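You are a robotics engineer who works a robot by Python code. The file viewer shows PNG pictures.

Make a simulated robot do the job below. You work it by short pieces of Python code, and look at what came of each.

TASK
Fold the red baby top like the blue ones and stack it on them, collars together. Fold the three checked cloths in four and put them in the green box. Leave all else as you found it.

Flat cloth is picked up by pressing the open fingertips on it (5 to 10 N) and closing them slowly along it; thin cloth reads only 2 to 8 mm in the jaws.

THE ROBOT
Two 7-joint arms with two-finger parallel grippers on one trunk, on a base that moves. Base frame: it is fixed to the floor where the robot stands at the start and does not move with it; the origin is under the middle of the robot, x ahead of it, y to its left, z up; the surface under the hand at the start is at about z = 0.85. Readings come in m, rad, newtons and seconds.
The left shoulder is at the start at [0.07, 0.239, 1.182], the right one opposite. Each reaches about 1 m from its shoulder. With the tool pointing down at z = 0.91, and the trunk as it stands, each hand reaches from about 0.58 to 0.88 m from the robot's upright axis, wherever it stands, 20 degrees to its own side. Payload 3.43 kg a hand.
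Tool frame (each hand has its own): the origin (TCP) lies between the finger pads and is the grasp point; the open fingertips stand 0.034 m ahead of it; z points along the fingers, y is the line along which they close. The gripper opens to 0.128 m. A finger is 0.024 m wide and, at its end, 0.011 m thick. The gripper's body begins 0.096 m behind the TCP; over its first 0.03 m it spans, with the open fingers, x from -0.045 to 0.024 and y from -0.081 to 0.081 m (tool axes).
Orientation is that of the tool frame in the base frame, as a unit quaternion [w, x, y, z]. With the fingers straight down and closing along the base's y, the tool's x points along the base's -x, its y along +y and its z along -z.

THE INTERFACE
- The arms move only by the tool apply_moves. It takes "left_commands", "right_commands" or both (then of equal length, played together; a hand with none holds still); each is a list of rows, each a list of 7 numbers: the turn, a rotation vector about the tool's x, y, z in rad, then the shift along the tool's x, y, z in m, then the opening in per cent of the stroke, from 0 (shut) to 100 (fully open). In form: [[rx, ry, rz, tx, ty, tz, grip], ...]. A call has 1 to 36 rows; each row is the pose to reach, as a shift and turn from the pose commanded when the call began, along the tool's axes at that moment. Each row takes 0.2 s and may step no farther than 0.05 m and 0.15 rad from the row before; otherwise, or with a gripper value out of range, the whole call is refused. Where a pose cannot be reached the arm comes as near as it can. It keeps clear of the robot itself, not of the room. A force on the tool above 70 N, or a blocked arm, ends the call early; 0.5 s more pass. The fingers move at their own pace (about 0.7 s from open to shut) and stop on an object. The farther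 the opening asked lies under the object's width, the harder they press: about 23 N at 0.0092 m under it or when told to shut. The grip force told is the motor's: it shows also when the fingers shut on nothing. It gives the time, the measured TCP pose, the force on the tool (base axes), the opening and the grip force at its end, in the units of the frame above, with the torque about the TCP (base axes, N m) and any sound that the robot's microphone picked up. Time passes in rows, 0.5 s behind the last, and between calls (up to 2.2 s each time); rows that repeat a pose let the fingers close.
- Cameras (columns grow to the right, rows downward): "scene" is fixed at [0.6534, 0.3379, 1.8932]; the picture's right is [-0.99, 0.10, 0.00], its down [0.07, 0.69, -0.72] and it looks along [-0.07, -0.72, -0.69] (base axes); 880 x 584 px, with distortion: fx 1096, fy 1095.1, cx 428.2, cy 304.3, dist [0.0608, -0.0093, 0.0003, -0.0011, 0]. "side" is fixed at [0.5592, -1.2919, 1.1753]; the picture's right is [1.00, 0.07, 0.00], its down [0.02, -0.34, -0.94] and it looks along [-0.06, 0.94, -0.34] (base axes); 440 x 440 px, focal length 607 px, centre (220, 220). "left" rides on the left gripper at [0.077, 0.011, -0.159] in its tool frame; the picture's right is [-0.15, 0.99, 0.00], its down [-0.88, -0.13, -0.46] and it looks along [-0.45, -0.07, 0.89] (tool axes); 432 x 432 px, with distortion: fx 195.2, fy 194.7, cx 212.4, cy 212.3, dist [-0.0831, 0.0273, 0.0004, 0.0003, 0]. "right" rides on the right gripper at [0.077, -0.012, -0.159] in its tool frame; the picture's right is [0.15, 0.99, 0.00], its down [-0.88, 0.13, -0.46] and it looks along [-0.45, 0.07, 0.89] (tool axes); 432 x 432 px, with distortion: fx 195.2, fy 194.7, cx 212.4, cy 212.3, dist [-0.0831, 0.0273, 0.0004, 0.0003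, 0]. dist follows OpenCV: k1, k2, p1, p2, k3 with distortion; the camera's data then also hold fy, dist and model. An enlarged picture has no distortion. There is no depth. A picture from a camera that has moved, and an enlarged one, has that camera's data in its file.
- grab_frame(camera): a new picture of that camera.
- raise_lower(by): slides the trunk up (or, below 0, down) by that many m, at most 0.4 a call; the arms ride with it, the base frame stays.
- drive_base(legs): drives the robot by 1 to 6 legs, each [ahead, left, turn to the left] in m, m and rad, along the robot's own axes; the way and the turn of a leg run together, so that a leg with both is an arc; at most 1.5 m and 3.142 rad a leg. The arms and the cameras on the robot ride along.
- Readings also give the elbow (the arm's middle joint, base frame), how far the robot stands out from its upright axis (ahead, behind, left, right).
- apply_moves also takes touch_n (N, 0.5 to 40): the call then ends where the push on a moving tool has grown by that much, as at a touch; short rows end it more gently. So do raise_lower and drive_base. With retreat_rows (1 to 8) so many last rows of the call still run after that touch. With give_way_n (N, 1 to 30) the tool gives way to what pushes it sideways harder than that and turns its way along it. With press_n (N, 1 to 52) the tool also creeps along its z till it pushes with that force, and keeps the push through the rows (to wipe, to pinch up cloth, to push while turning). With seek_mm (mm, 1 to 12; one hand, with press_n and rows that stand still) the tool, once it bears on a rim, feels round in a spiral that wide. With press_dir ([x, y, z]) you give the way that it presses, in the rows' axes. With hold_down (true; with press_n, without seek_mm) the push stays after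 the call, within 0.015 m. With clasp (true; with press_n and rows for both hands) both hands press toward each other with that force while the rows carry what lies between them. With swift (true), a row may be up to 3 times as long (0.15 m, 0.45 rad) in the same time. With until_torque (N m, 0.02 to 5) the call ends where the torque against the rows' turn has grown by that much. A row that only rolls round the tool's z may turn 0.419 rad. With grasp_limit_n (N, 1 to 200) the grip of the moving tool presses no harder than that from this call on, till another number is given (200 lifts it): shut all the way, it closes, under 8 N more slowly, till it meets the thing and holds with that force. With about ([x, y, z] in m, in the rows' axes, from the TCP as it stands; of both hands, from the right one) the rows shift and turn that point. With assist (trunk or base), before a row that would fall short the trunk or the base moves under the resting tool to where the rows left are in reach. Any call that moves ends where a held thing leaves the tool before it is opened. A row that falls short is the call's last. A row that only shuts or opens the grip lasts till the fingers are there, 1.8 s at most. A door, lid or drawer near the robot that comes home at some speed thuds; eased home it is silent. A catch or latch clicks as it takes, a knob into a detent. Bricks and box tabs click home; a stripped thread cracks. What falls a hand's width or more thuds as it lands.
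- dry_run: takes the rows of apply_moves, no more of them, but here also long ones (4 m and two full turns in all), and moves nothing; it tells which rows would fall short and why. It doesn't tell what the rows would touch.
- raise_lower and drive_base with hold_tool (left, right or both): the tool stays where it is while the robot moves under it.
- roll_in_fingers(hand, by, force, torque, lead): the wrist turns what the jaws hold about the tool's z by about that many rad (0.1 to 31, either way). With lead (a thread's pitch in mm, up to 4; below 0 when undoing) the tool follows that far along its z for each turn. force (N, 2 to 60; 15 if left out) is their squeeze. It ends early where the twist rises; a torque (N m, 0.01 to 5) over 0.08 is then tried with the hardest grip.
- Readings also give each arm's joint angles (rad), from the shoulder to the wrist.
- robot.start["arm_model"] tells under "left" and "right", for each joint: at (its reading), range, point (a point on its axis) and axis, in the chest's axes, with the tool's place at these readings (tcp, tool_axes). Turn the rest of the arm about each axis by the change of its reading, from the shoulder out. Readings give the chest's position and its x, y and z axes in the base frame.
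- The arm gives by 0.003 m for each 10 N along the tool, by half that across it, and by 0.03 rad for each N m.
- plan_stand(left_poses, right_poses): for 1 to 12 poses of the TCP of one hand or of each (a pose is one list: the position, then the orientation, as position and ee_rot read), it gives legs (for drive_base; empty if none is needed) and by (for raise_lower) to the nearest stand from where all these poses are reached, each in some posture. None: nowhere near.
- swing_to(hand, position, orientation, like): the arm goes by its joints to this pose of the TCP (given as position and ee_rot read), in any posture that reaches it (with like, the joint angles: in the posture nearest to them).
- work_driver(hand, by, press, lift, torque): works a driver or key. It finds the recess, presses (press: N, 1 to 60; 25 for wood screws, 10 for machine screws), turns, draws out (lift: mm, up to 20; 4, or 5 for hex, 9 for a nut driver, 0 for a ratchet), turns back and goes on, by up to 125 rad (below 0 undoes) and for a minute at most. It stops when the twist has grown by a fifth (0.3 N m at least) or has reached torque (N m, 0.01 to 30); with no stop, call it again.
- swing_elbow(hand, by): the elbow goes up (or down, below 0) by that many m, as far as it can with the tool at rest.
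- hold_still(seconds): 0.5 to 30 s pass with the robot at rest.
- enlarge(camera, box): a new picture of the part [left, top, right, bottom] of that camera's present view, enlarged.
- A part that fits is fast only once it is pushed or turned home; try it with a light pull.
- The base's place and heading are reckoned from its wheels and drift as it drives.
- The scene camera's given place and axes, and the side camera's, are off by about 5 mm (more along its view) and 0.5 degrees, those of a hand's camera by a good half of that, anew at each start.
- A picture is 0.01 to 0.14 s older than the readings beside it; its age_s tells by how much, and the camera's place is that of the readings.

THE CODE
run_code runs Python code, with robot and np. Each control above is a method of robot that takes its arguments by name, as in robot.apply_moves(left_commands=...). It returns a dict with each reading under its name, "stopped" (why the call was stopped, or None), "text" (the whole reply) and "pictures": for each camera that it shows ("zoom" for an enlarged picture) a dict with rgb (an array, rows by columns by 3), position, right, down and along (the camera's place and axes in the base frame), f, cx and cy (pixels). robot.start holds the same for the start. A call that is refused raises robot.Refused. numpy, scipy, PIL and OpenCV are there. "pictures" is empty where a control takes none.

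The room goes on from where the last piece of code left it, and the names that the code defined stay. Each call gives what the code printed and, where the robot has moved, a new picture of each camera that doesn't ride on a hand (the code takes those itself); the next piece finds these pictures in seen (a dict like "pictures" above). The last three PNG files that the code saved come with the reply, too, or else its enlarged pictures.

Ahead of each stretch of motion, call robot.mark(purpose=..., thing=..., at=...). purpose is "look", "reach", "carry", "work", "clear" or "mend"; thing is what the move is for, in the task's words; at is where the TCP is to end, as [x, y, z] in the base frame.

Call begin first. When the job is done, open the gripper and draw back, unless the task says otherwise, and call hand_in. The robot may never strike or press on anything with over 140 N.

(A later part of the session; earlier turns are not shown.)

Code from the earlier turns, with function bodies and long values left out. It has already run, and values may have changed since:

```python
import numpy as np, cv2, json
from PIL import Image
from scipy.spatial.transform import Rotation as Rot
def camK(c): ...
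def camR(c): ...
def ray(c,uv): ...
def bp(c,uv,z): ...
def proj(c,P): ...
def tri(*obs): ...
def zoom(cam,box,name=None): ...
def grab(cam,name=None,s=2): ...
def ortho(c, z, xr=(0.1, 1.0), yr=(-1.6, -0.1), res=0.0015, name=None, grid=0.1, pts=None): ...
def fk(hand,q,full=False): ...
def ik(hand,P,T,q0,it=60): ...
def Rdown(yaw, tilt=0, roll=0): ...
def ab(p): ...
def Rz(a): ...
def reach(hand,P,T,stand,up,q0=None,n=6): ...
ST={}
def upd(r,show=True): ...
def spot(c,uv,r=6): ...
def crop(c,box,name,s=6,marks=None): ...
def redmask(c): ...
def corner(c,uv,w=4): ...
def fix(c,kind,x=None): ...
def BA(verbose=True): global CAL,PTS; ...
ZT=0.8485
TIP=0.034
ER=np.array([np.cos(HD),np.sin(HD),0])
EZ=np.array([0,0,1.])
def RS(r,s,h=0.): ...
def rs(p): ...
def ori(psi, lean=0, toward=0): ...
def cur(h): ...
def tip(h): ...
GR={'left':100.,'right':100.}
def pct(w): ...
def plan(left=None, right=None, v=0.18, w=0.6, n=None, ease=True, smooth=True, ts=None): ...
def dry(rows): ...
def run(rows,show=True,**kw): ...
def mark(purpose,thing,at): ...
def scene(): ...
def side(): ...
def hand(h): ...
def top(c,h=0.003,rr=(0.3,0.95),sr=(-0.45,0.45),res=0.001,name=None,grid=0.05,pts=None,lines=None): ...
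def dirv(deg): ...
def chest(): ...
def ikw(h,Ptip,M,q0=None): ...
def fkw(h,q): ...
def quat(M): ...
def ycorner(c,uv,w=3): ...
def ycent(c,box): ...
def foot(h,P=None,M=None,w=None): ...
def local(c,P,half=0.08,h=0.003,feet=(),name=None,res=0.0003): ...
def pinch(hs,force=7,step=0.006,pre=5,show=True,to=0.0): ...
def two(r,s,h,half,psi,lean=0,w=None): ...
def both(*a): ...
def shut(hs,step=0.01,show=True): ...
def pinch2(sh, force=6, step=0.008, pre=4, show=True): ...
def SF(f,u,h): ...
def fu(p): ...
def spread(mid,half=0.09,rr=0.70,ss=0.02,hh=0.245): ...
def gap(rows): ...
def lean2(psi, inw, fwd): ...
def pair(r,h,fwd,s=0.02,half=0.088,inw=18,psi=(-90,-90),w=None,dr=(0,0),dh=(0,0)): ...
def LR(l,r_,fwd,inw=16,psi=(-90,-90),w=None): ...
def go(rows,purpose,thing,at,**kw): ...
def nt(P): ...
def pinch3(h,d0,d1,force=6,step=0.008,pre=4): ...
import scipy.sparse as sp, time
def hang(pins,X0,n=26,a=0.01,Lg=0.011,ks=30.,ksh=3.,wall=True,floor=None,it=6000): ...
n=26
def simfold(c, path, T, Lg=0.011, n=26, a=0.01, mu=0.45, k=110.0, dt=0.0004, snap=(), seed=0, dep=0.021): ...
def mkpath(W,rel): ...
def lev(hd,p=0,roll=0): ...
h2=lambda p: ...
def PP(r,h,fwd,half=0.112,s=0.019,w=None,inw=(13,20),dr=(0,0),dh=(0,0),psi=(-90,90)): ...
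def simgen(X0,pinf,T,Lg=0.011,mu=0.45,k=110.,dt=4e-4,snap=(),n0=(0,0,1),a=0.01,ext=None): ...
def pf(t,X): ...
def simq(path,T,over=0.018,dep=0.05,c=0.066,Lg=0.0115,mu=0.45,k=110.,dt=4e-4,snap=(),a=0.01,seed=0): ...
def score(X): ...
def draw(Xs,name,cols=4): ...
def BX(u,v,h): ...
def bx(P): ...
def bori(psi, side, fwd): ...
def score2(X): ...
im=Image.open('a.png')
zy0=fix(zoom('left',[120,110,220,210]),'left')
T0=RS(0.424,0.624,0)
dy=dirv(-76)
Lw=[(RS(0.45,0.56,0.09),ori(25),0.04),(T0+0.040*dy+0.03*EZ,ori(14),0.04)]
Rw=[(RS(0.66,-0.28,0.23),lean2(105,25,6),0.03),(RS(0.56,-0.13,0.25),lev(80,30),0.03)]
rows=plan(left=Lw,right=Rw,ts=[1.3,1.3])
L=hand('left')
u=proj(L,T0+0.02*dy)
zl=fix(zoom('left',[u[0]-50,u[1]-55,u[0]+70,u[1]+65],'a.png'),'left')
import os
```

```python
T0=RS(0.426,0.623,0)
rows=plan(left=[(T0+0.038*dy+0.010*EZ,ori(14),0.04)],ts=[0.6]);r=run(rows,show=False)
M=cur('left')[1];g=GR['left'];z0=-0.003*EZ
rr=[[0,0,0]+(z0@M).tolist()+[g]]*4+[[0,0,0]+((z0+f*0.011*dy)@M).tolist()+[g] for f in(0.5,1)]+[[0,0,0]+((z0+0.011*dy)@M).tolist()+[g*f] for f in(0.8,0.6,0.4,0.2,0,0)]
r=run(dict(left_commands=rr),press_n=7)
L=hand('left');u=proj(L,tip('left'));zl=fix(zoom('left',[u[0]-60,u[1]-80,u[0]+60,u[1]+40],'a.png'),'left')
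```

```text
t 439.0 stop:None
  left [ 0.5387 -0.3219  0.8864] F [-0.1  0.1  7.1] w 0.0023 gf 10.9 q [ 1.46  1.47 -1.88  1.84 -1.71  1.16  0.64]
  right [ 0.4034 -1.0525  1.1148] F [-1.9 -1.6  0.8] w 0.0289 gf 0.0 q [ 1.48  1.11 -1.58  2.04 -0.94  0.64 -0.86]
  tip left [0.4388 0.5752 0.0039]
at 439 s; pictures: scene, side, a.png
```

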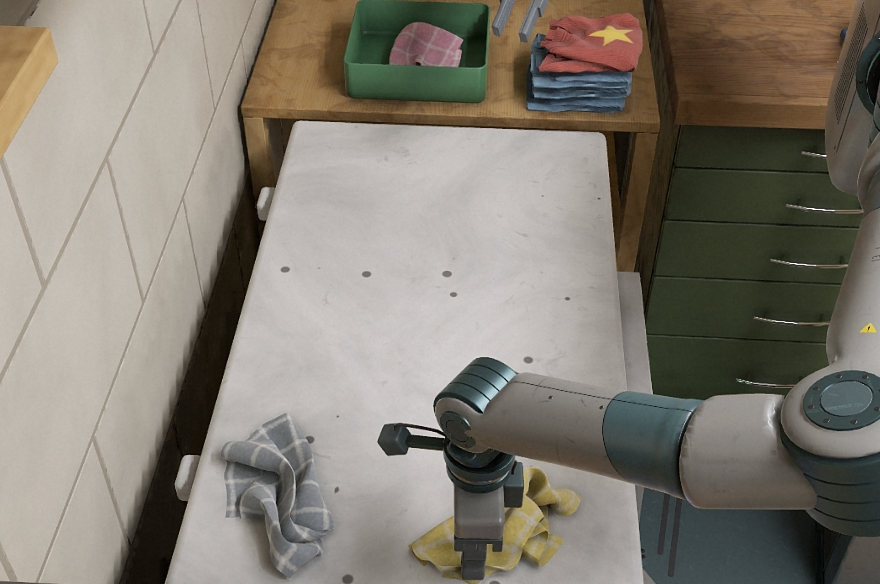

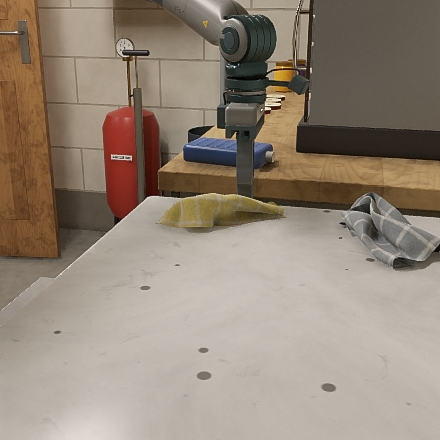

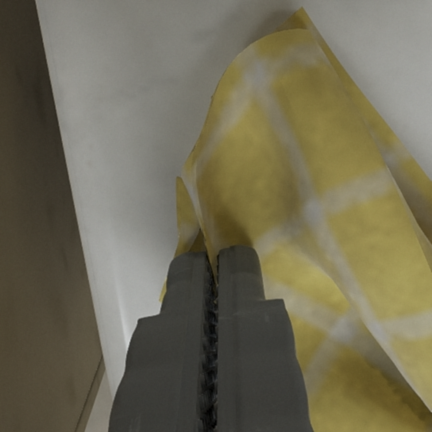

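```python
Lw=[(RS(0.44,0.555,0.08),ori(10),0),(RS(0.47,0.47,0.28),ori(-30),0),(RS(0.54,0.32,0.40),ori(-75),0),(RS(0.59,0.17,0.43),ori(-115),0)]
rows=plan(left=Lw,ts=[0.7,1.3,1.3,1.3]);r=go(rows,'carry','yellow checked cloth',Lw[-1][0])
L=hand('left');Rr_=hand('right');sc=scene();sd=side()
zs=fix(zoom('scene',[320,0,580,210],'a.png'),'scene')
zr=fix(zoom('right',[130,0,300,170]),'right');zl=fix(zoom('left',[150,120,280,250]),'left')
Image.fromarray(np.hstack([zl['rgb'],zr['rgb']])).resize((1500,750),Image.LANCZOS).save('b.png')
```

```text
rows 25 | every row is in reach
t 445.3 stop:None
  left [ 0.5476 -0.7519  1.3093] F [-0.6 -0.8 -1.1] w 0.0023 gf 10.5 q [ 2.09  0.57 -1.62  1.6  -1.13  1.78 -0.95]
  right [ 0.4034 -1.0533  1.1145] F [-1.4 -2.5  1.1] w 0.0289 gf 0.1 q [ 1.48  1.11 -1.58  2.04 -0.94  0.64 -0.85]
  tip left [0.5896 0.1723 0.4268]
at 447 s; pictures: scene, side, a.png, b.png
```

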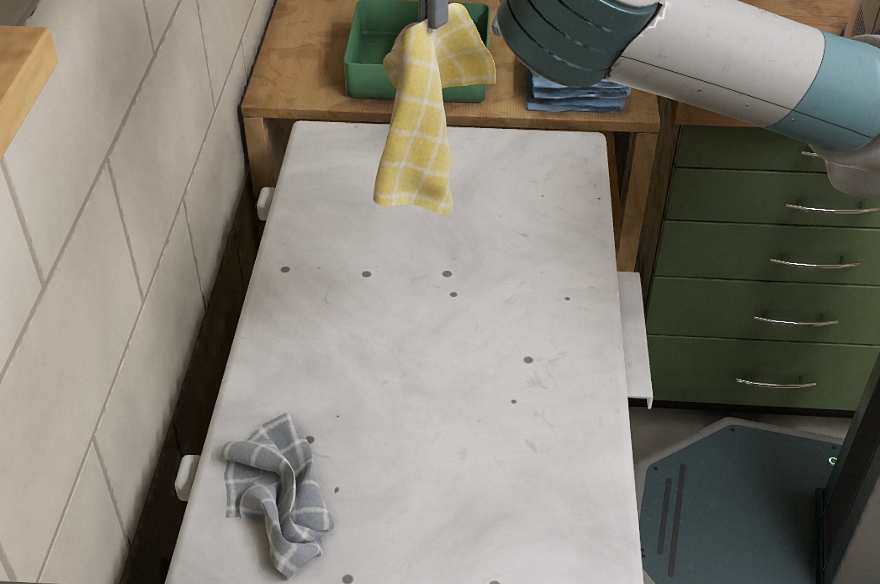

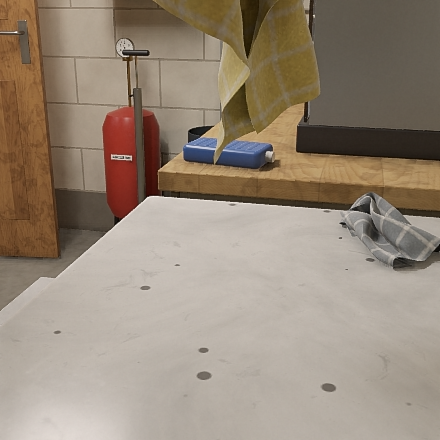

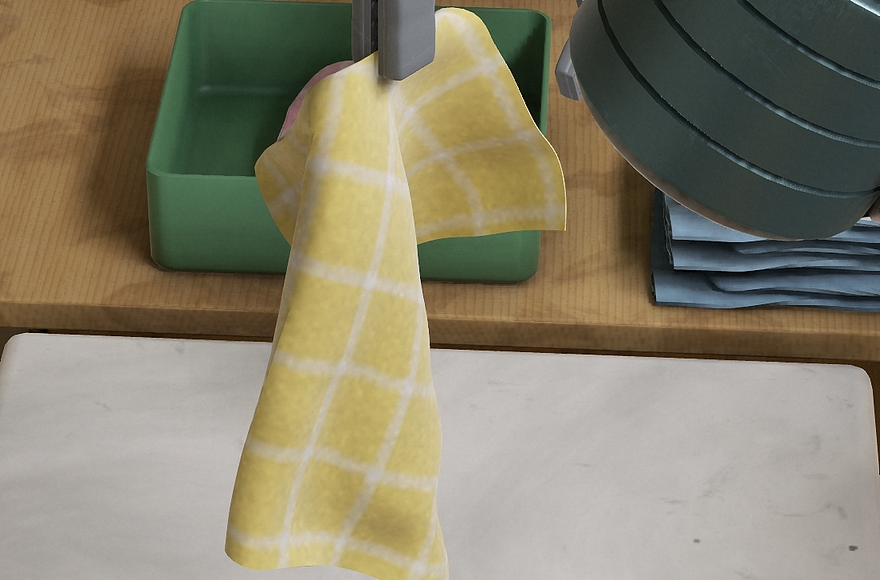

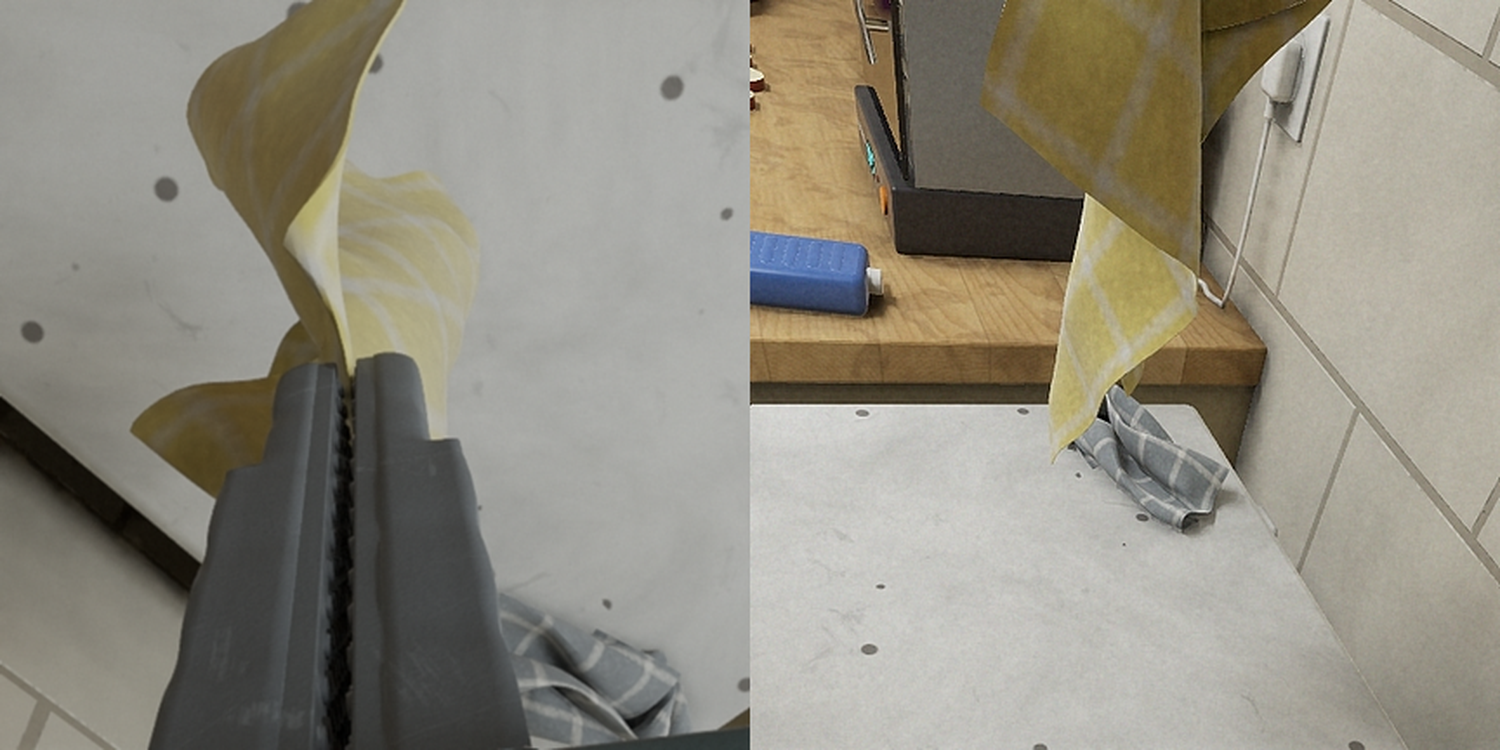

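```python
Image.fromarray(np.hstack([L['rgb'],Rr_['rgb']])).resize((1728,864),Image.LANCZOS).save('b.png')
zs=fix(zoom('scene',[340,0,540,230],'a.png'),'scene')
zd=fix(zoom('side',[140,0,340,200],'c.png'),'side');Image.open('c.png').resize((880,880),Image.LANCZOS).save('c.png')
```

```text
at 447 s; pictures: b.png, a.png, c.png
```

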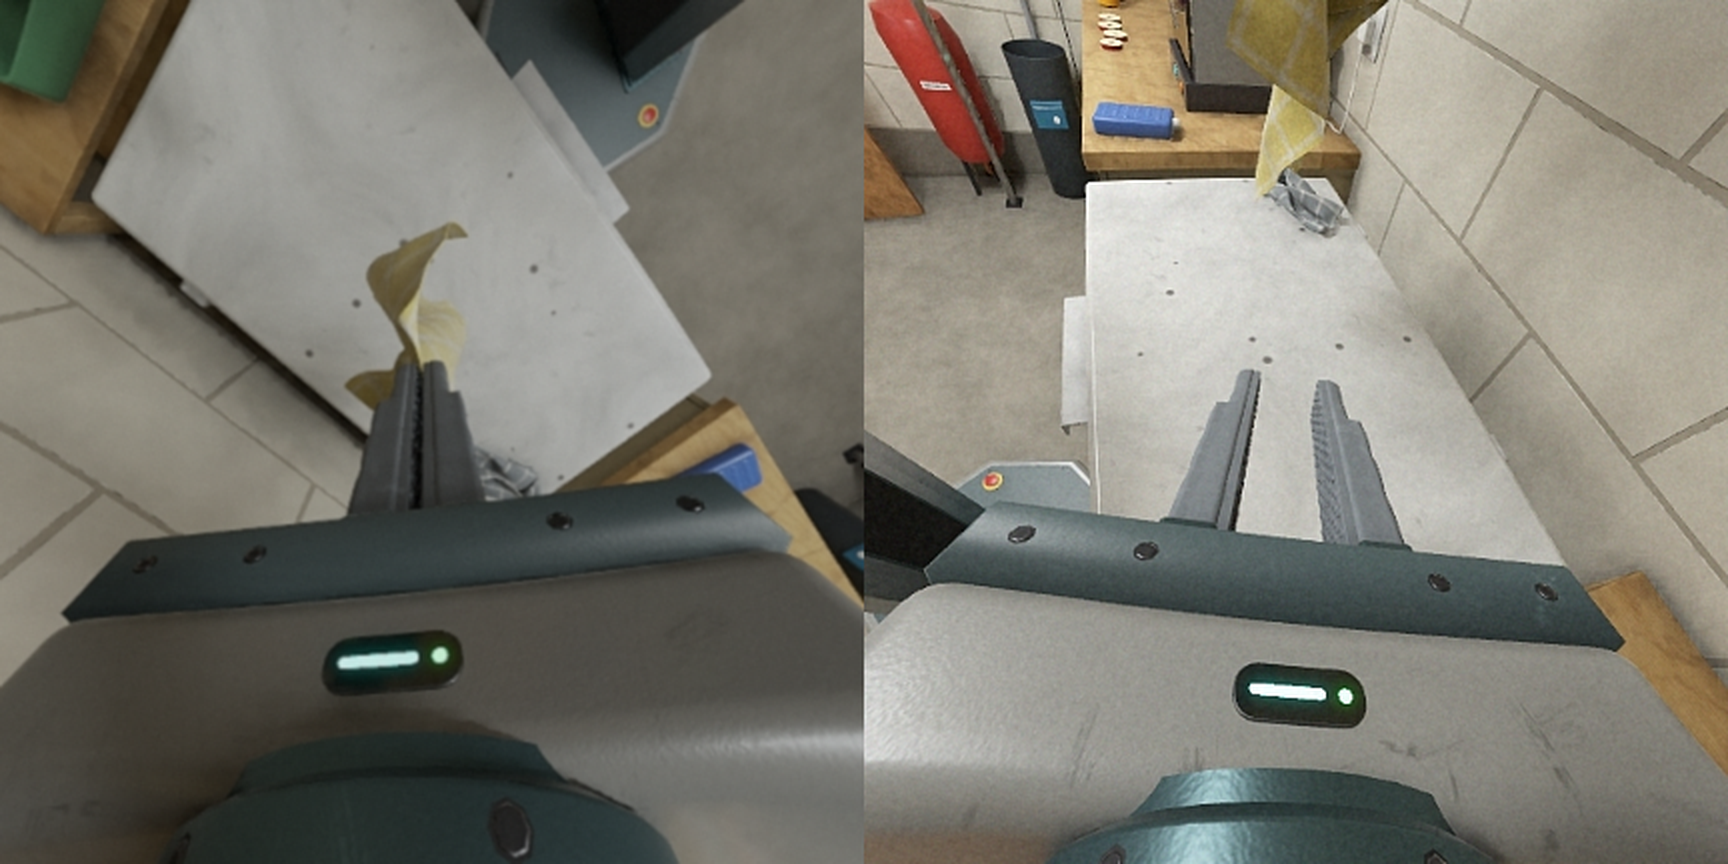

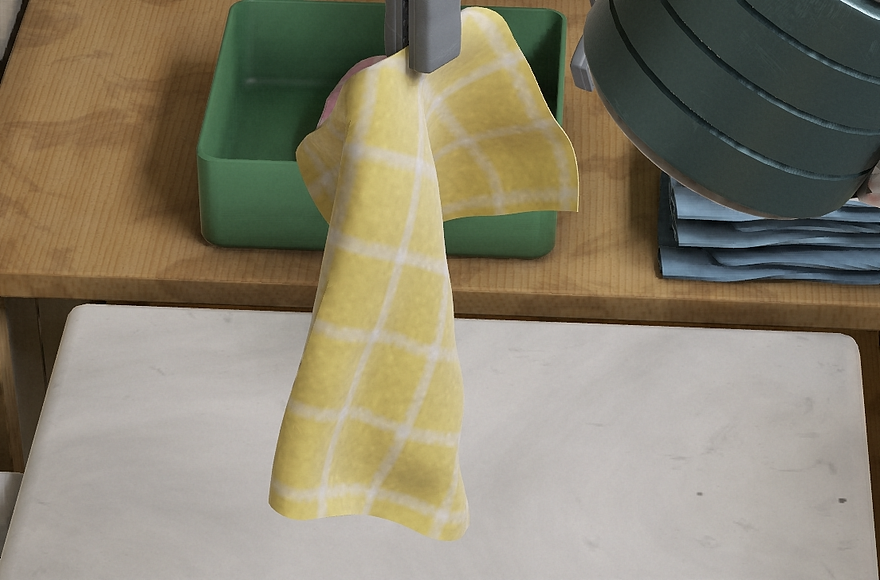

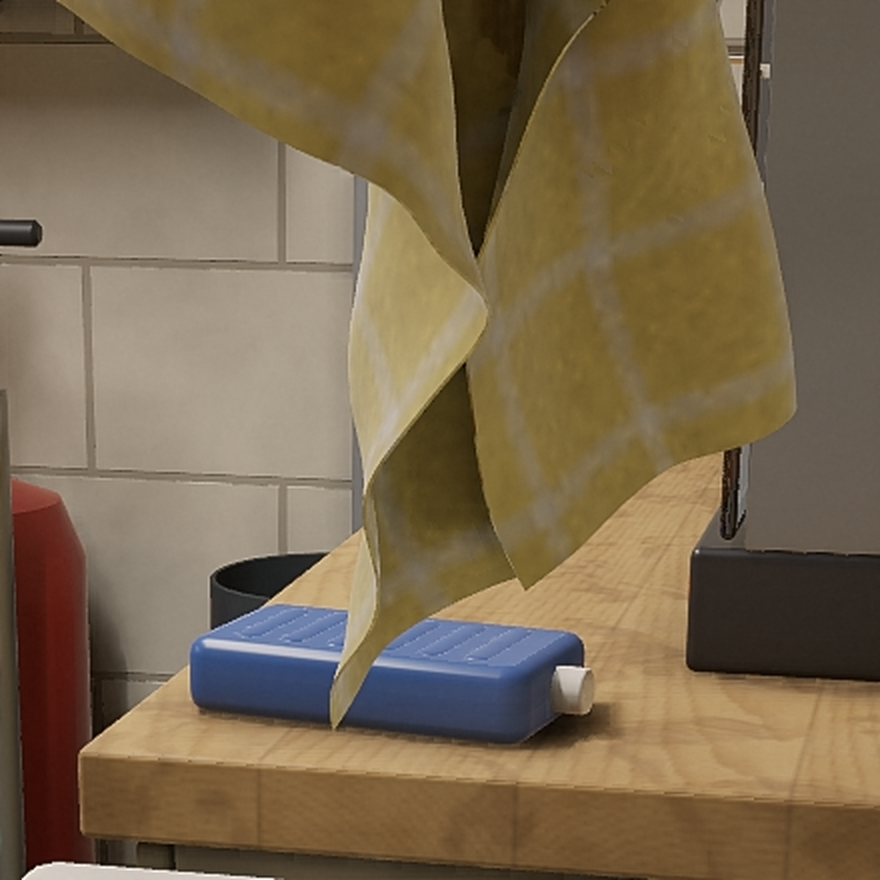

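```python
f=432/750
X,e=tri((zs,(578,210)),(zr,(232*f,103*f)),(L,(467/2,236/2)));print('Q1',rs(X),e);Q1=X
X,e=tri((zs,(501,205)),(zr,(345*f,170*f)));print('bottom edge cross',rs(X),e,proj(zd,X)*2)
X,e=tri((zs,(567,192)),(zr,(252*f,85*f)));print('corner cross',rs(X),e)
X,e=tri((zs,(552,117)),(L,(446/2,224/2)));print('up edge',rs(X),e)
X,e=tri((zd,(334/2,728/2)),(zr,(304*f,463*f)));print('lowest',rs(X),e)
```

```text
Q1 [0.5264 0.1281 0.3319] [0.0019, 0.0021, 0.0013]
bottom edge cross [0.5662 0.1135 0.3212] [0.0008, 0.0008] [172.8408  14.9101]
corner cross [0.5335 0.1194 0.3372] [0.0011, 0.0011]
up edge [0.5387 0.1152 0.3736] [0.0032, 0.0032]
lowest [0.5652 0.1829 0.1812] [0.0026, 0.0026]
at 447 s; pictures: none, as the robot has not moved
```

```python
Lw=[(RS(0.53,0.14,0.36),ori(-20),0)]
Rw=[(RS(0.563,0.012,0.268),lev(80,0),0.034)]
rows=plan(left=Lw,right=Rw,ts=[2.6]);r=go(rows,'reach','yellow checked cloth',RS(0.583,0.103,0.268))
L=hand('left');Rr_=hand('right');sc=scene();sd=side();P=RS(0.579,0.081,0.265)
u=proj(Rr_,P);zr=fix(zoom('right',[u[0]-50,u[1]-60,u[0]+50,u[1]+40],'b.png'),'right')
u=proj(sd,P);zd=fix(zoom('side',[u[0]-80,max(0,u[1]-90),u[0]+100,u[1]+90],'c.png'),'side')
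u=proj(L,P);zl=fix(zoom('left',[u[0]-60,u[1]-60,u[0]+60,u[1]+60],'a.png'),'left')
```

```text
rows 15 | every row is in reach
t 451.4 stop:None
  left [ 0.4809 -0.7624  1.2431] F [-0.2 -0.2 -0.6] w 0.0023 gf 11.0 q [ 2.23  0.57 -1.9   1.88 -1.03  1.46  0.83]
  right [ 0.4535 -0.9237  1.1163] F [-2.4 -4.6  2.2] w 0.0320 gf 0.0 q [ 0.94  0.83 -1.19  2.01 -0.65  0.32 -1.32]
  tip left [0.53   0.1402 0.3606]
  tip right [0.5638 0.0125 0.2678]
at 453 s; pictures: scene, side, b.png, c.png, a.png
```

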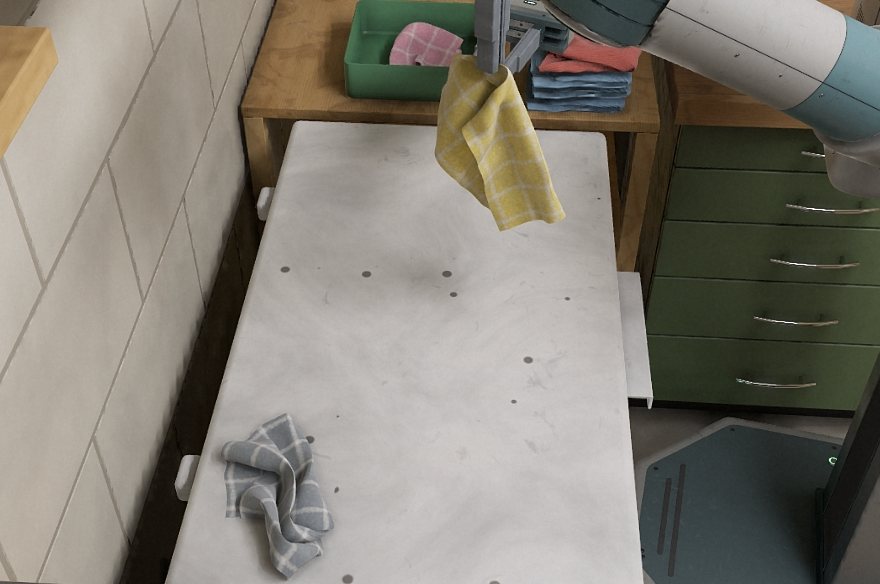

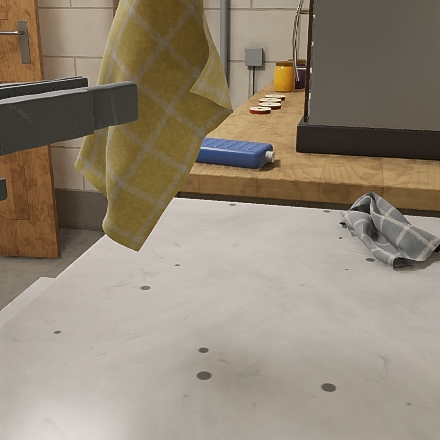

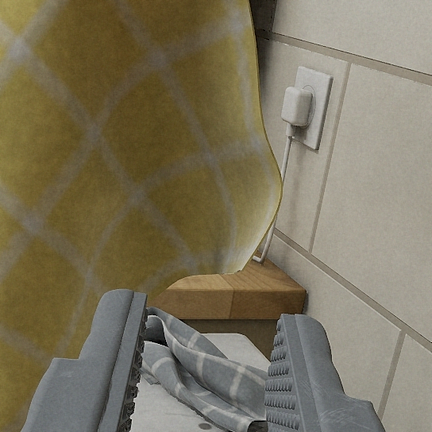

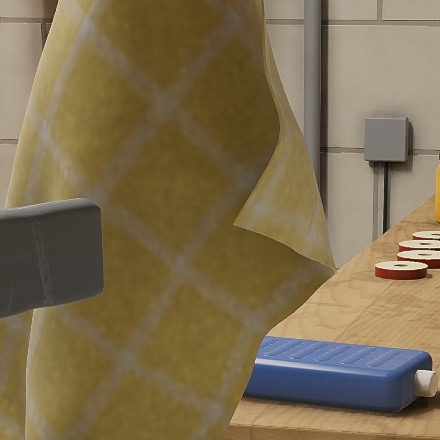

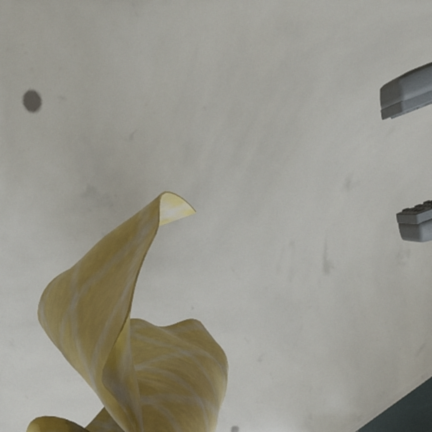

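```python
X,e=tri((zr,(242,271)),(zd,(233,224)),(zl,(196,212)));print(rs(X),e)
X2,e=tri((zr,(283,190)),(zd,(280,130)),(zl,(163,193)));print('up kink',rs(X2),e)
X3,e=tri((zr,(185,277)),(zd,(336,273)),(zl,(39,310)));print('bottom',rs(X3),e)
dv=dirv(80);Pg=X+0.023*dv+0.003*EZ+0.002*ER
rows=plan(right=[(Pg-0.045*dv,lev(80,0),0.032),(Pg,lev(80,0),0.032)],ts=[0.6,0.8]);r=go(rows,'reach','yellow checked cloth',Pg)
Rr_=hand('right');u=proj(Rr_,tip('right'));zr=fix(zoom('right',[u[0]-45,u[1]-55,u[0]+45,u[1]+35],'b.png'),'right')
u=proj(L,Pg);zl=fix(zoom('left',[u[0]-40,u[1]-40,u[0]+40,u[1]+40],'a.png'),'left')
```

```text
[0.5884 0.0856 0.2615] [0.001, 0.001, 0.0012]
up kink [0.6001 0.0946 0.2882] [0.0009, 0.0008, 0.001]
bottom [0.5861 0.1667 0.232 ] [0.0011, 0.0021, 0.0011]
rows 9 | every row is in reach
t 454.9 stop:None
  left [ 0.4806 -0.7621  1.2432] F [-0.2 -0.4 -0.4] w 0.0023 gf 11.3 q [ 2.23  0.57 -1.9   1.88 -1.03  1.46  0.83]
  right [ 0.5144 -0.8423  1.1137] F [-1.6 -3.9  2.6] w 0.0320 gf 0.0 q [ 1.07  0.61 -1.33  1.89 -0.73  0.19 -1.24]
  tip right [0.5942 0.1095 0.2652]
at 455 s; pictures: scene, side, b.png, a.png
```

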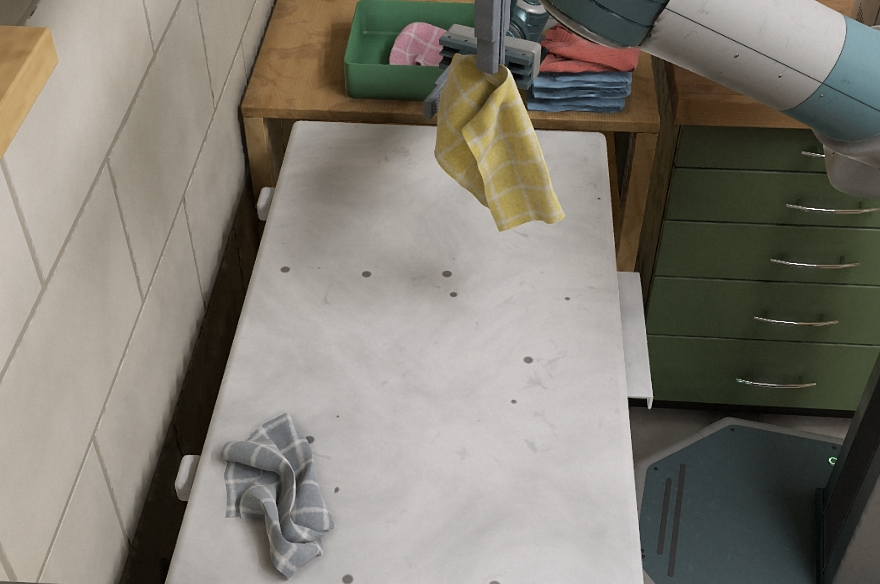

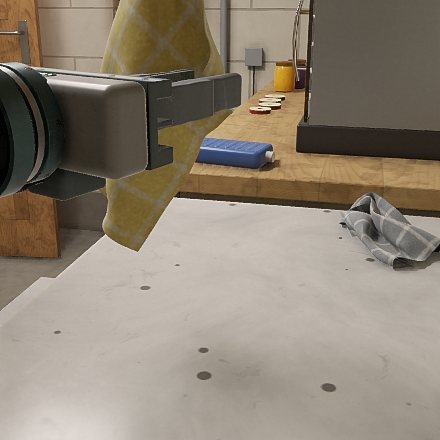

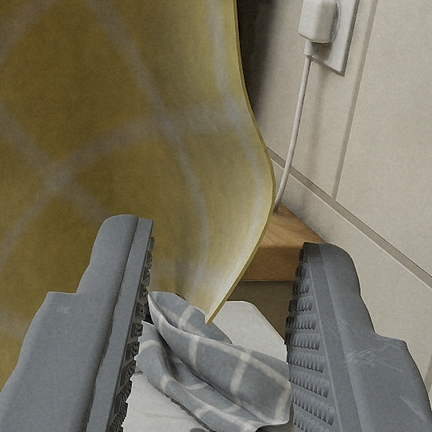

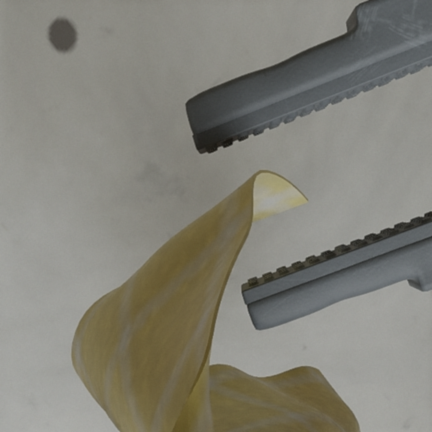

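```python
t=tip('right')
rows=plan(right=[(t+0.003*ER,lev(70,0),0.024),(t+0.005*ER,lev(66,0),0.0),(t+0.005*ER,lev(66,0),0.0)],ts=[0.4,0.4,0.3],ease=False);r=run(rows)
assert ST['right_gripper_width']>0.001
Rw=[(RS(0.598,0.085,0.29),lev(84,15),0),(RS(0.598,0.06,0.335),lev(90,42),0),(RS(0.60,0.045,0.375),lev(90,62),0),(RS(0.605,0.025,0.42),lean2(98,4,12),0),(RS(0.61,0.02,0.44),lean2(110,-14,12),0)]
Lw=[(RS(0.54,0.155,0.345),ori(-35,14,-65),0),(RS(0.553,0.16,0.32),ori(-55,32,-70),0),(RS(0.555,0.165,0.315),ori(-62,42,-72),0.024),(RS(0.565,0.225,0.285),lev(-80,22),0.032),(RS(0.57,0.24,0.245),lev(-84,5),0.032)]
rows=plan(left=Lw,right=Rw,ts=[0.8,0.9,0.6,1.0,0.8]);print(gap(rows).round(3));r=go(rows,'work','yellow checked cloth',Rw[-1][0])
L=hand('left');Rr_=hand('right');sc=scene();sd=side()
zs=fix(zoom('scene',[330,0,560,200],'a.png'),'scene')
zl=fix(zoom('left',[130,20,310,220]),'left');zr=fix(zoom('right',[110,40,310,240]),'right')
Image.fromarray(zl['rgb']).resize((zl['rgb'].shape[1]*2,zl['rgb'].shape[0]*2),Image.LANCZOS).save('b.png');Image.fromarray(zr['rgb']).resize((864,864),Image.LANCZOS).save('c.png')
```

```text
t 456.4 stop:None
  left [ 0.4808 -0.7622  1.2429] F [ 0.7 -0.8 -0.6] w 0.0023 gf 10.9 q [ 2.23  0.57 -1.9   1.88 -1.03  1.46  0.83]
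  right [ 0.5119 -0.8393  1.1135] F [-1.6 -3.6  2.8] w 0.0020 gf 22.9 q [ 1.24  0.63 -1.63  2.05 -0.68 -0.32 -1.24]
  tip right [0.5987 0.1091 0.2651]
[0.12  0.116 0.112 0.109 0.105 0.102 0.102 0.104 0.109 0.117 0.127 0.139
 0.153 0.174 0.198 0.222 0.241 0.256 0.27  0.283 0.292 0.297]
rows 22 | every row is in reach
t 462.4 stop:None
  left [ 0.5595 -0.6486  1.0962] F [-3.   0.8  5.5] w 0.0316 gf 0.1 q [ 1.09  1.21 -1.36  1.69 -0.15  0.97 -1.79]
  right [ 0.5128 -0.8915  1.3212] F [ 0.2  0.3 -1.2] w 0.0020 gf 22.8 q [ 2.48 -0.08 -2.22  1.37 -0.81  1.41 -0.88]
  tip left [0.5704 0.24   0.2448]
  tip right [0.6103 0.0208 0.4405]
at 464 s; pictures: scene, side, a.png, b.png, c.png
```

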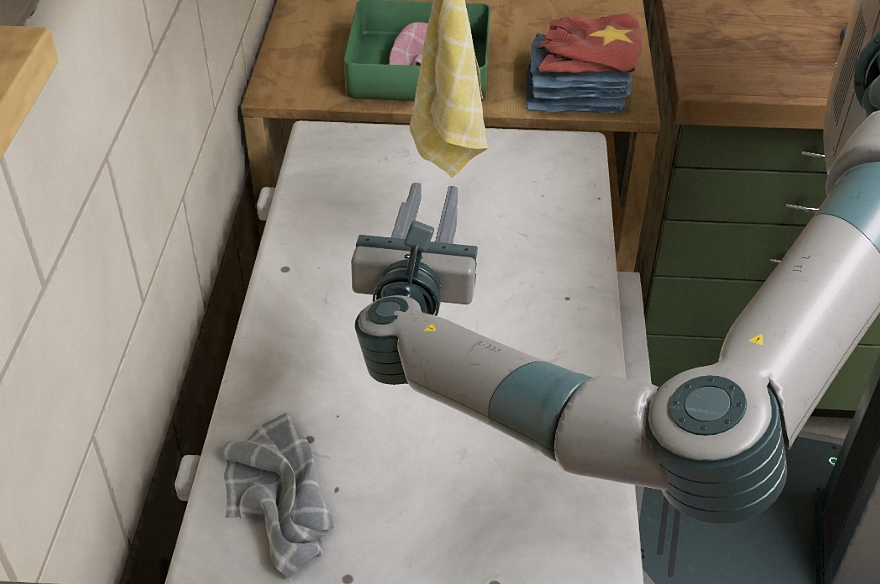

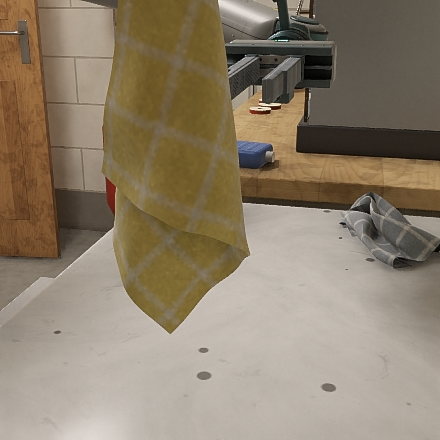

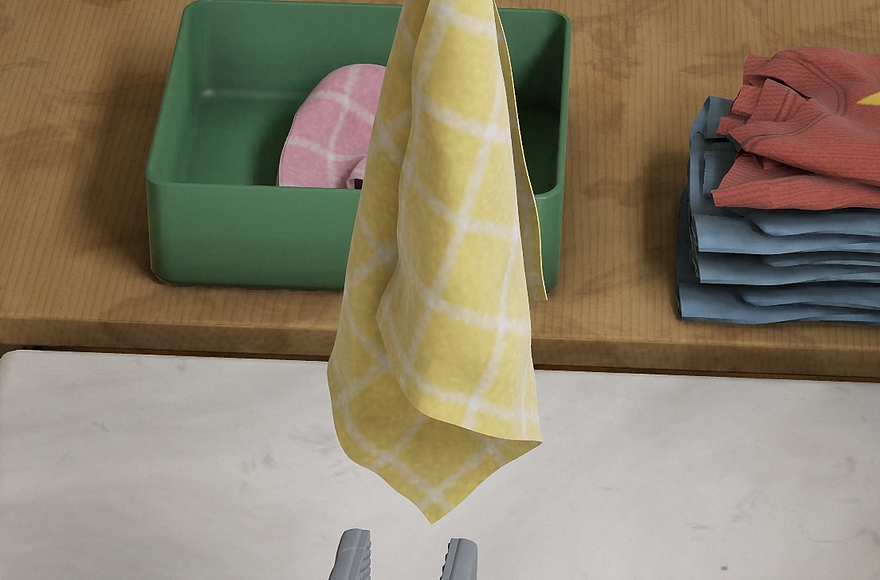

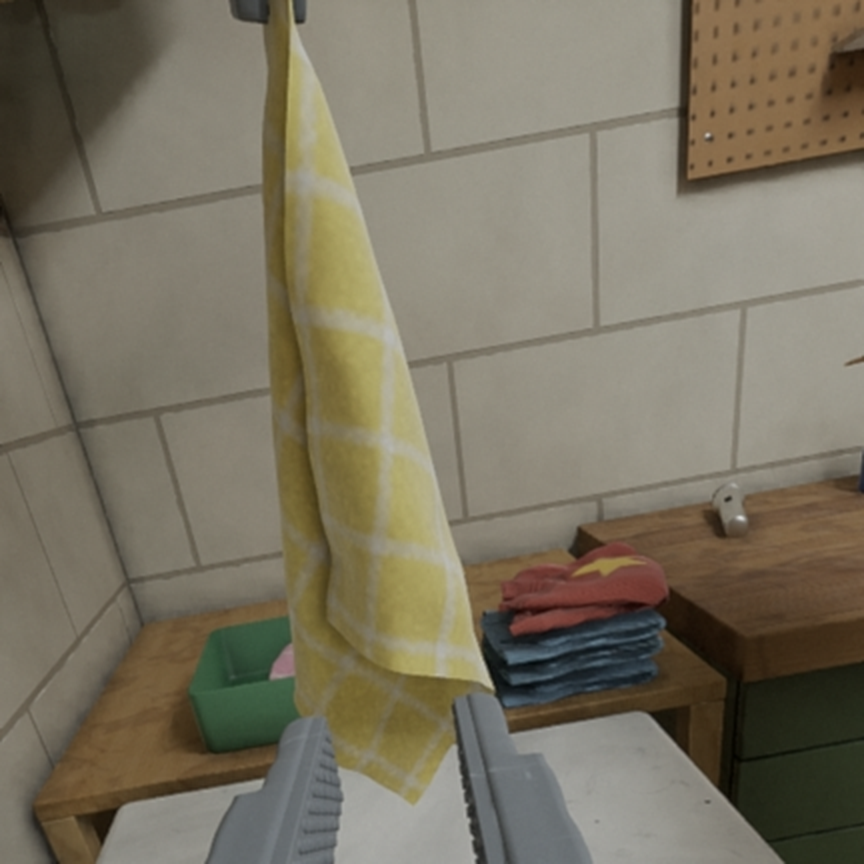

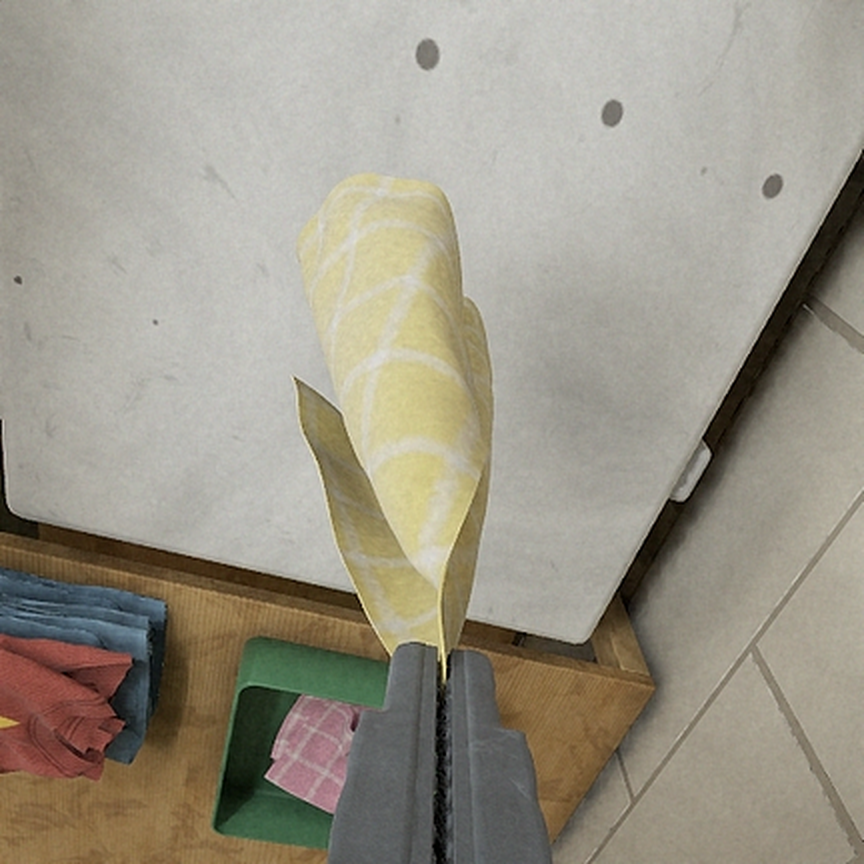

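```python
zs=fix(zoom('scene',[400,70,510,180],'a.png'),'scene');zl=fix(zoom('left',[175,125,255,205]),'left');Image.fromarray(zl['rgb']).resize((864,864),Image.LANCZOS).save('b.png')
```

```text
at 466 s; pictures: a.png, b.png
```

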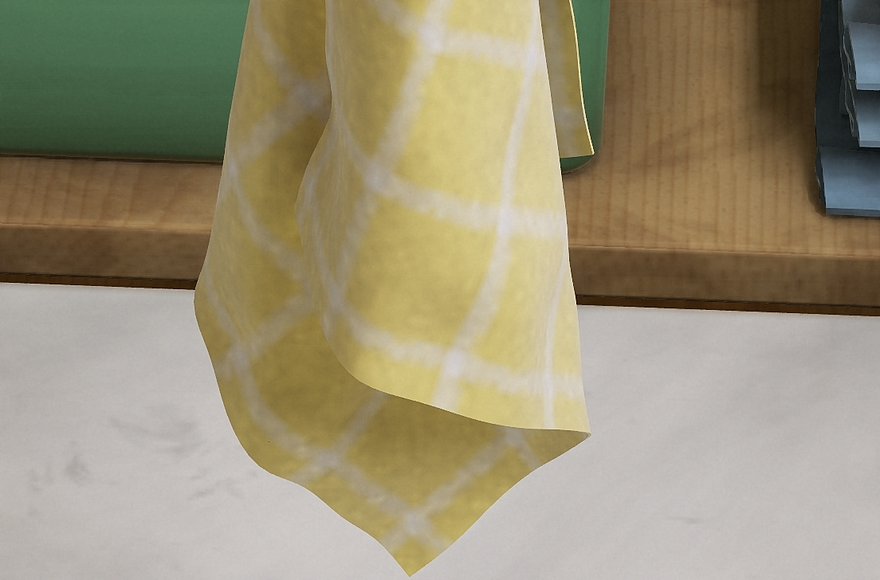

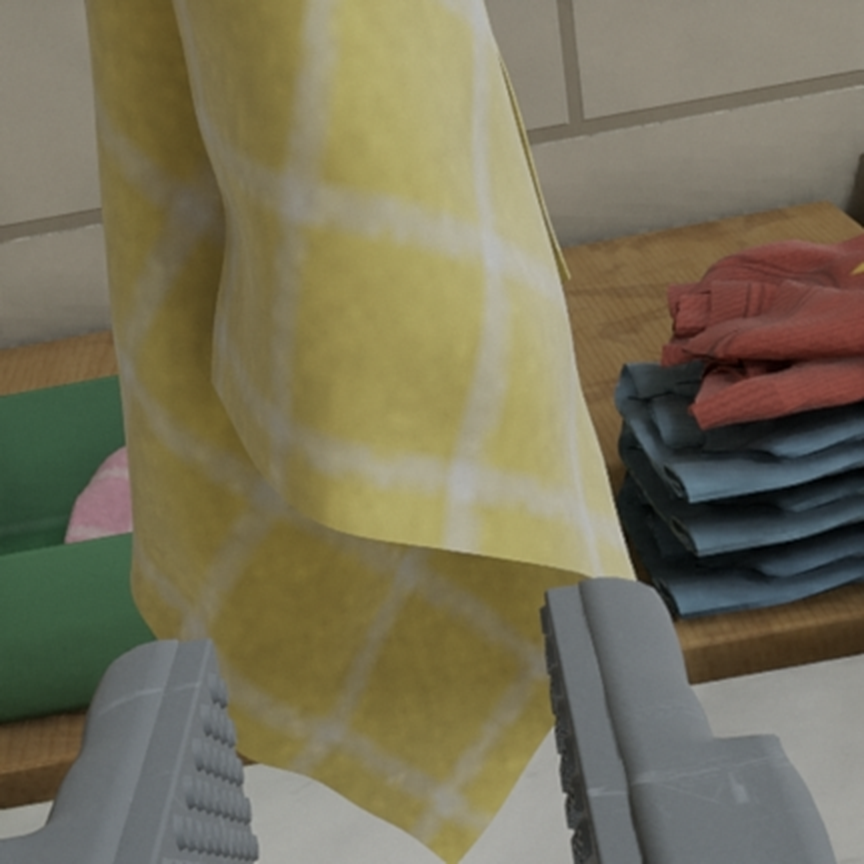

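```python
for nm,a,b in [('tip',(213,380),(296,212)),('x0',(230,385),(312,212)),('x1',(283,448),(336,305)),('x2',(461,487),(455,362)),('x1up',(297,203),(376,180)),('mid',(128,368),(233,168)),('mid2',(197,203),(308,95)),('mid3',(268,505),(308,298)),('mid4',(196,622),(238,358))]:
    X,e=tri((zl,h2(a)),(zs,b));print(nm,rs(X),e)
X,e=tri((zr,h2((294,377))),(zs,(594,156)),(sd,(103,177)));print('A',rs(X),e)
print(ST['right_joint angles'],ST["right joints allow a turn about the tool's z of"])
```

```text
tip [0.6276 0.0492 0.2279] [0.0008, 0.0008]
x0 [0.6253 0.0442 0.2251] [0.0003, 0.0003]
x1 [0.6098 0.08   0.2237] [0.0003, 0.0003]
x2 [0.5792 0.0821 0.2138] [0.0002, 0.0002]
x1up [0.5989 0.0849 0.265 ] [0.0001, 0.0001]
mid [0.648  0.0336 0.2276] [0.0012, 0.0012]
mid2 [0.6258 0.043  0.2584] [0.0012, 0.0012]
mid3 [0.6231 0.0495 0.2029] [0.0021, 0.0021]
mid4 [0.6431 0.0453 0.1784] [0.0018, 0.0018]
A [ 0.567  -0.0059  0.2186] [0.0007, 0.0029, 0.0036]
[2.482, -0.075, -2.217, 1.367, -0.81, 1.408, -0.883] [4.014, -2.269]
at 466 s; pictures: none, as the robot has not moved
```

```python
def simhang(Rf,T,Lg=0.0115,k=110.,dt=4e-4,snap=(),a=0.01,ang=68):
    idx=np.arange(n*n).reshape(n,n);E=[];L0=[];K=[]
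    for di,dj,kk in((1,0,k),(0,1,k),(1,1,k/6),(1,-1,k/6)):
        for i in range(n-di):
            for j in range(max(0,-dj),n-max(0,dj)): E.append((idx[i,j],idx[i+di,j+dj]));L0.append(a*np.hypot(di,dj));K.append(kk)
    E=np.array(E);L0=np.array(L0);K=np.array(K)
    D=sp.csr_matrix((np.r_[np.ones(len(E)),-np.ones(len(E))],(np.r_[np.arange(len(E)),np.arange(len(E))],np.r_[E[:,0],E[:,1]])),shape=(len(E),n*n));DT=D.T.tocsr()
    d1=sp.diags([-1,1],[0,1],shape=(n-1,n));d2=sp.diags([1,-2,1],[0,1,2],shape=(n-2,n));I=sp.eye(n)
    Q=((sp.kron(d2,I).T@sp.kron(d2,I)+sp.kron(I,d2).T@sp.kron(I,d2)+2*sp.kron(d1,d1).T@sp.kron(d1,d1))*9.81*Lg**3/a**2).tocsr()
    A_,B_=np.meshgrid(np.arange(n)*a,np.arange(n)*a,indexing='ij');al=np.radians(ang)
    loc=(A_[...,None]*np.array([np.sin(al),0,np.cos(al)])+B_[...,None]*np.array([-np.cos(al),0,np.sin(al)])-[0,0,0.023]).reshape(-1,3)
    pins=((loc[:,2]<0.001)&(np.abs(loc[:,0])<0.0135)).nonzero()[0]
    th=(np.arctan2(B_,A_)-np.pi/4).ravel();rho=np.hypot(A_,B_).ravel();l0=loc.copy();l0[:,1]+=0.25*np.maximum(rho-0.03,0)*np.sin(th*4.8)
    R=Rf(0);X=l0@R.T;V=np.zeros_like(X);out=[];snap=list(snap);m=a*a
    for s in range(int(T/dt)):
        t=s*dt
        d=D@X;l=np.sqrt((d*d).sum(1));F=-(DT@((K*(l-L0)/l)[:,None]*d))-Q@X;F[:,2]-=m*9.81
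        if s%20==0: R=Rf(t)
        V=(V+dt*F/m)*(1-8*dt);V[pins]=(loc[pins]@R.T-X[pins])/0.008;X=X+dt*V
        if snap and t>=snap[0]: out.append(X.reshape(n,n,3).copy());snap.pop(0)
    return out+[X.reshape(n,n,3)]
def RR(p,sd_):
    # camera side along +x; p: pitch beyond vertical; sd_: fingers lean toward -y
    return (Rot.from_rotvec([np.radians(-sd_),0,0])*Rot.from_rotvec([0,np.radians(p),0])).as_matrix()@np.diag([1.,-1,-1])
cases=[(17,6),(17,25),(17,-20),(35,6),(35,25),(48,6),(48,25),(0,6)]
im=np.full((460,1000,3),255,np.uint8)
for k_,(p_,s_) in enumerate(cases):
    X=simhang(lambda t:RR(np.interp(t,[1.5,2.5],[17,p_]),np.interp(t,[1.5,2.5],[6,s_])),4.0)[-1];o=np.array([125+250*(k_%4),115+230*(k_//4)])
    arc=np.array([X[int(round(24*np.cos(q))),int(round(24*np.sin(q)))] for q in np.linspace(0,np.pi/2,30)])
    cv2.polylines(im,[(arc[:,:2]*[1000,-1000]+o).astype(np.int32)],False,(0,0,0),1);cv2.circle(im,tuple((arc[0,:2]*[1000,-1000]+o).astype(int).tolist()),4,(255,0,0));cv2.circle(im,tuple(o.tolist()),2,(0,0,255))
    dd=X[25,0]-X[25,3];print(p_,s_,X[25,0].round(3),np.degrees(np.arctan2(dd[1],dd[0])).round());cv2.putText(im,f'{p_},{s_}',tuple((o-100).tolist()),0,0.5,(0,0,0))
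Image.fromarray(im).save('a.png')
```

```text
17 6 [ 0.002  0.035 -0.226] 161.0
17 25 [-0.011  0.034 -0.228] 176.0
17 -20 [ 0.029  0.028 -0.227] 123.0
35 6 [ 0.016  0.039 -0.231] 138.0
35 25 [ 0.009  0.04  -0.232] 143.0
48 6 [ 0.025  0.035 -0.235] 120.0
48 25 [ 0.022  0.036 -0.236] 120.0
0 6 [-0.003  0.032 -0.223] 168.0
at 466 s; pictures: a.png
```

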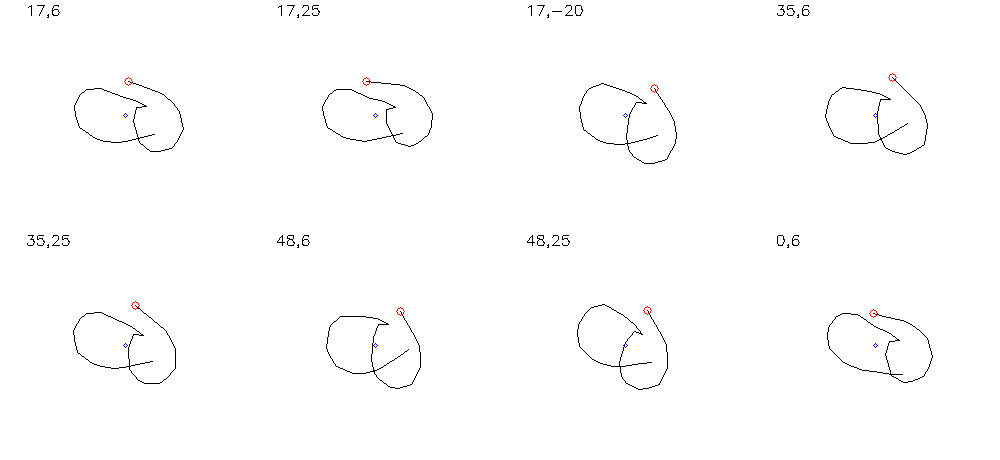

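```python
def chain(h,W):
    p,M=cur(h);out=[]
    for P,Mi in W: out.append(list((Rot.from_matrix(M).inv()*Rot.from_matrix(Mi)).as_rotvec())+list((P-TIP*Mi[:,2]-p)@M)+[0])
    r=robot.dry_run(**{h+'_commands':out});print(r['text'][:260])
M1=cur('right')[1]
for s_,inw,fw,ps in((-0.08,32,25,-90),(-0.08,32,18,-90),(-0.08,32,25,-80),(-0.08,38,25,-85)):
    chain('right',[(RS(0.615,0.03,0.445),Rz(np.radians(-74))@M1),(RS(0.58,-0.03,0.36),lean2(-30,15,4)),(RS(0.54,s_,0.275),lean2(ps,inw,2)),(RS(0.71,s_,0.092),lean2(ps,inw,-3)),(RS(0.63,s_,0.086),lean2(ps,inw,fw*0.6)),(RS(0.56,s_,0.017),lean2(ps,inw,fw))])
```

```text
right hand would fall short: row 3, 4, 5, 6 (row 3: joint 7 at its end (1 is at the shoulder); short by 0.008 m and 0.384 rad; another posture of the arm reaches the last pose; with assist the robot looks for a place from which the rows are in reach)
right hand would fall short: row 3, 4, 5, 6 (row 3: joint 7 at its end (1 is at the shoulder); short by 0.008 m and 0.384 rad; another posture of the arm reaches the last pose; with assist the robot looks for a place from which the rows are in reach)
right hand would fall short: row 3, 4, 5, 6 (row 3: joint 7 at its end (1 is at the shoulder); short by 0.011 m and 0.524 rad; another posture of the arm reaches the last pose; with assist the robot looks for a place from which the rows are in reach)
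right hand would fall short: row 3, 4, 5, 6 (row 3: joint 7 at its end (1 is at the shoulder); short by 0.01 m and 0.471 rad; another posture of the arm reaches the last pose; with assist the robot looks for a place from which the rows are in reach)
at 466 s; pictures: scene, side
```

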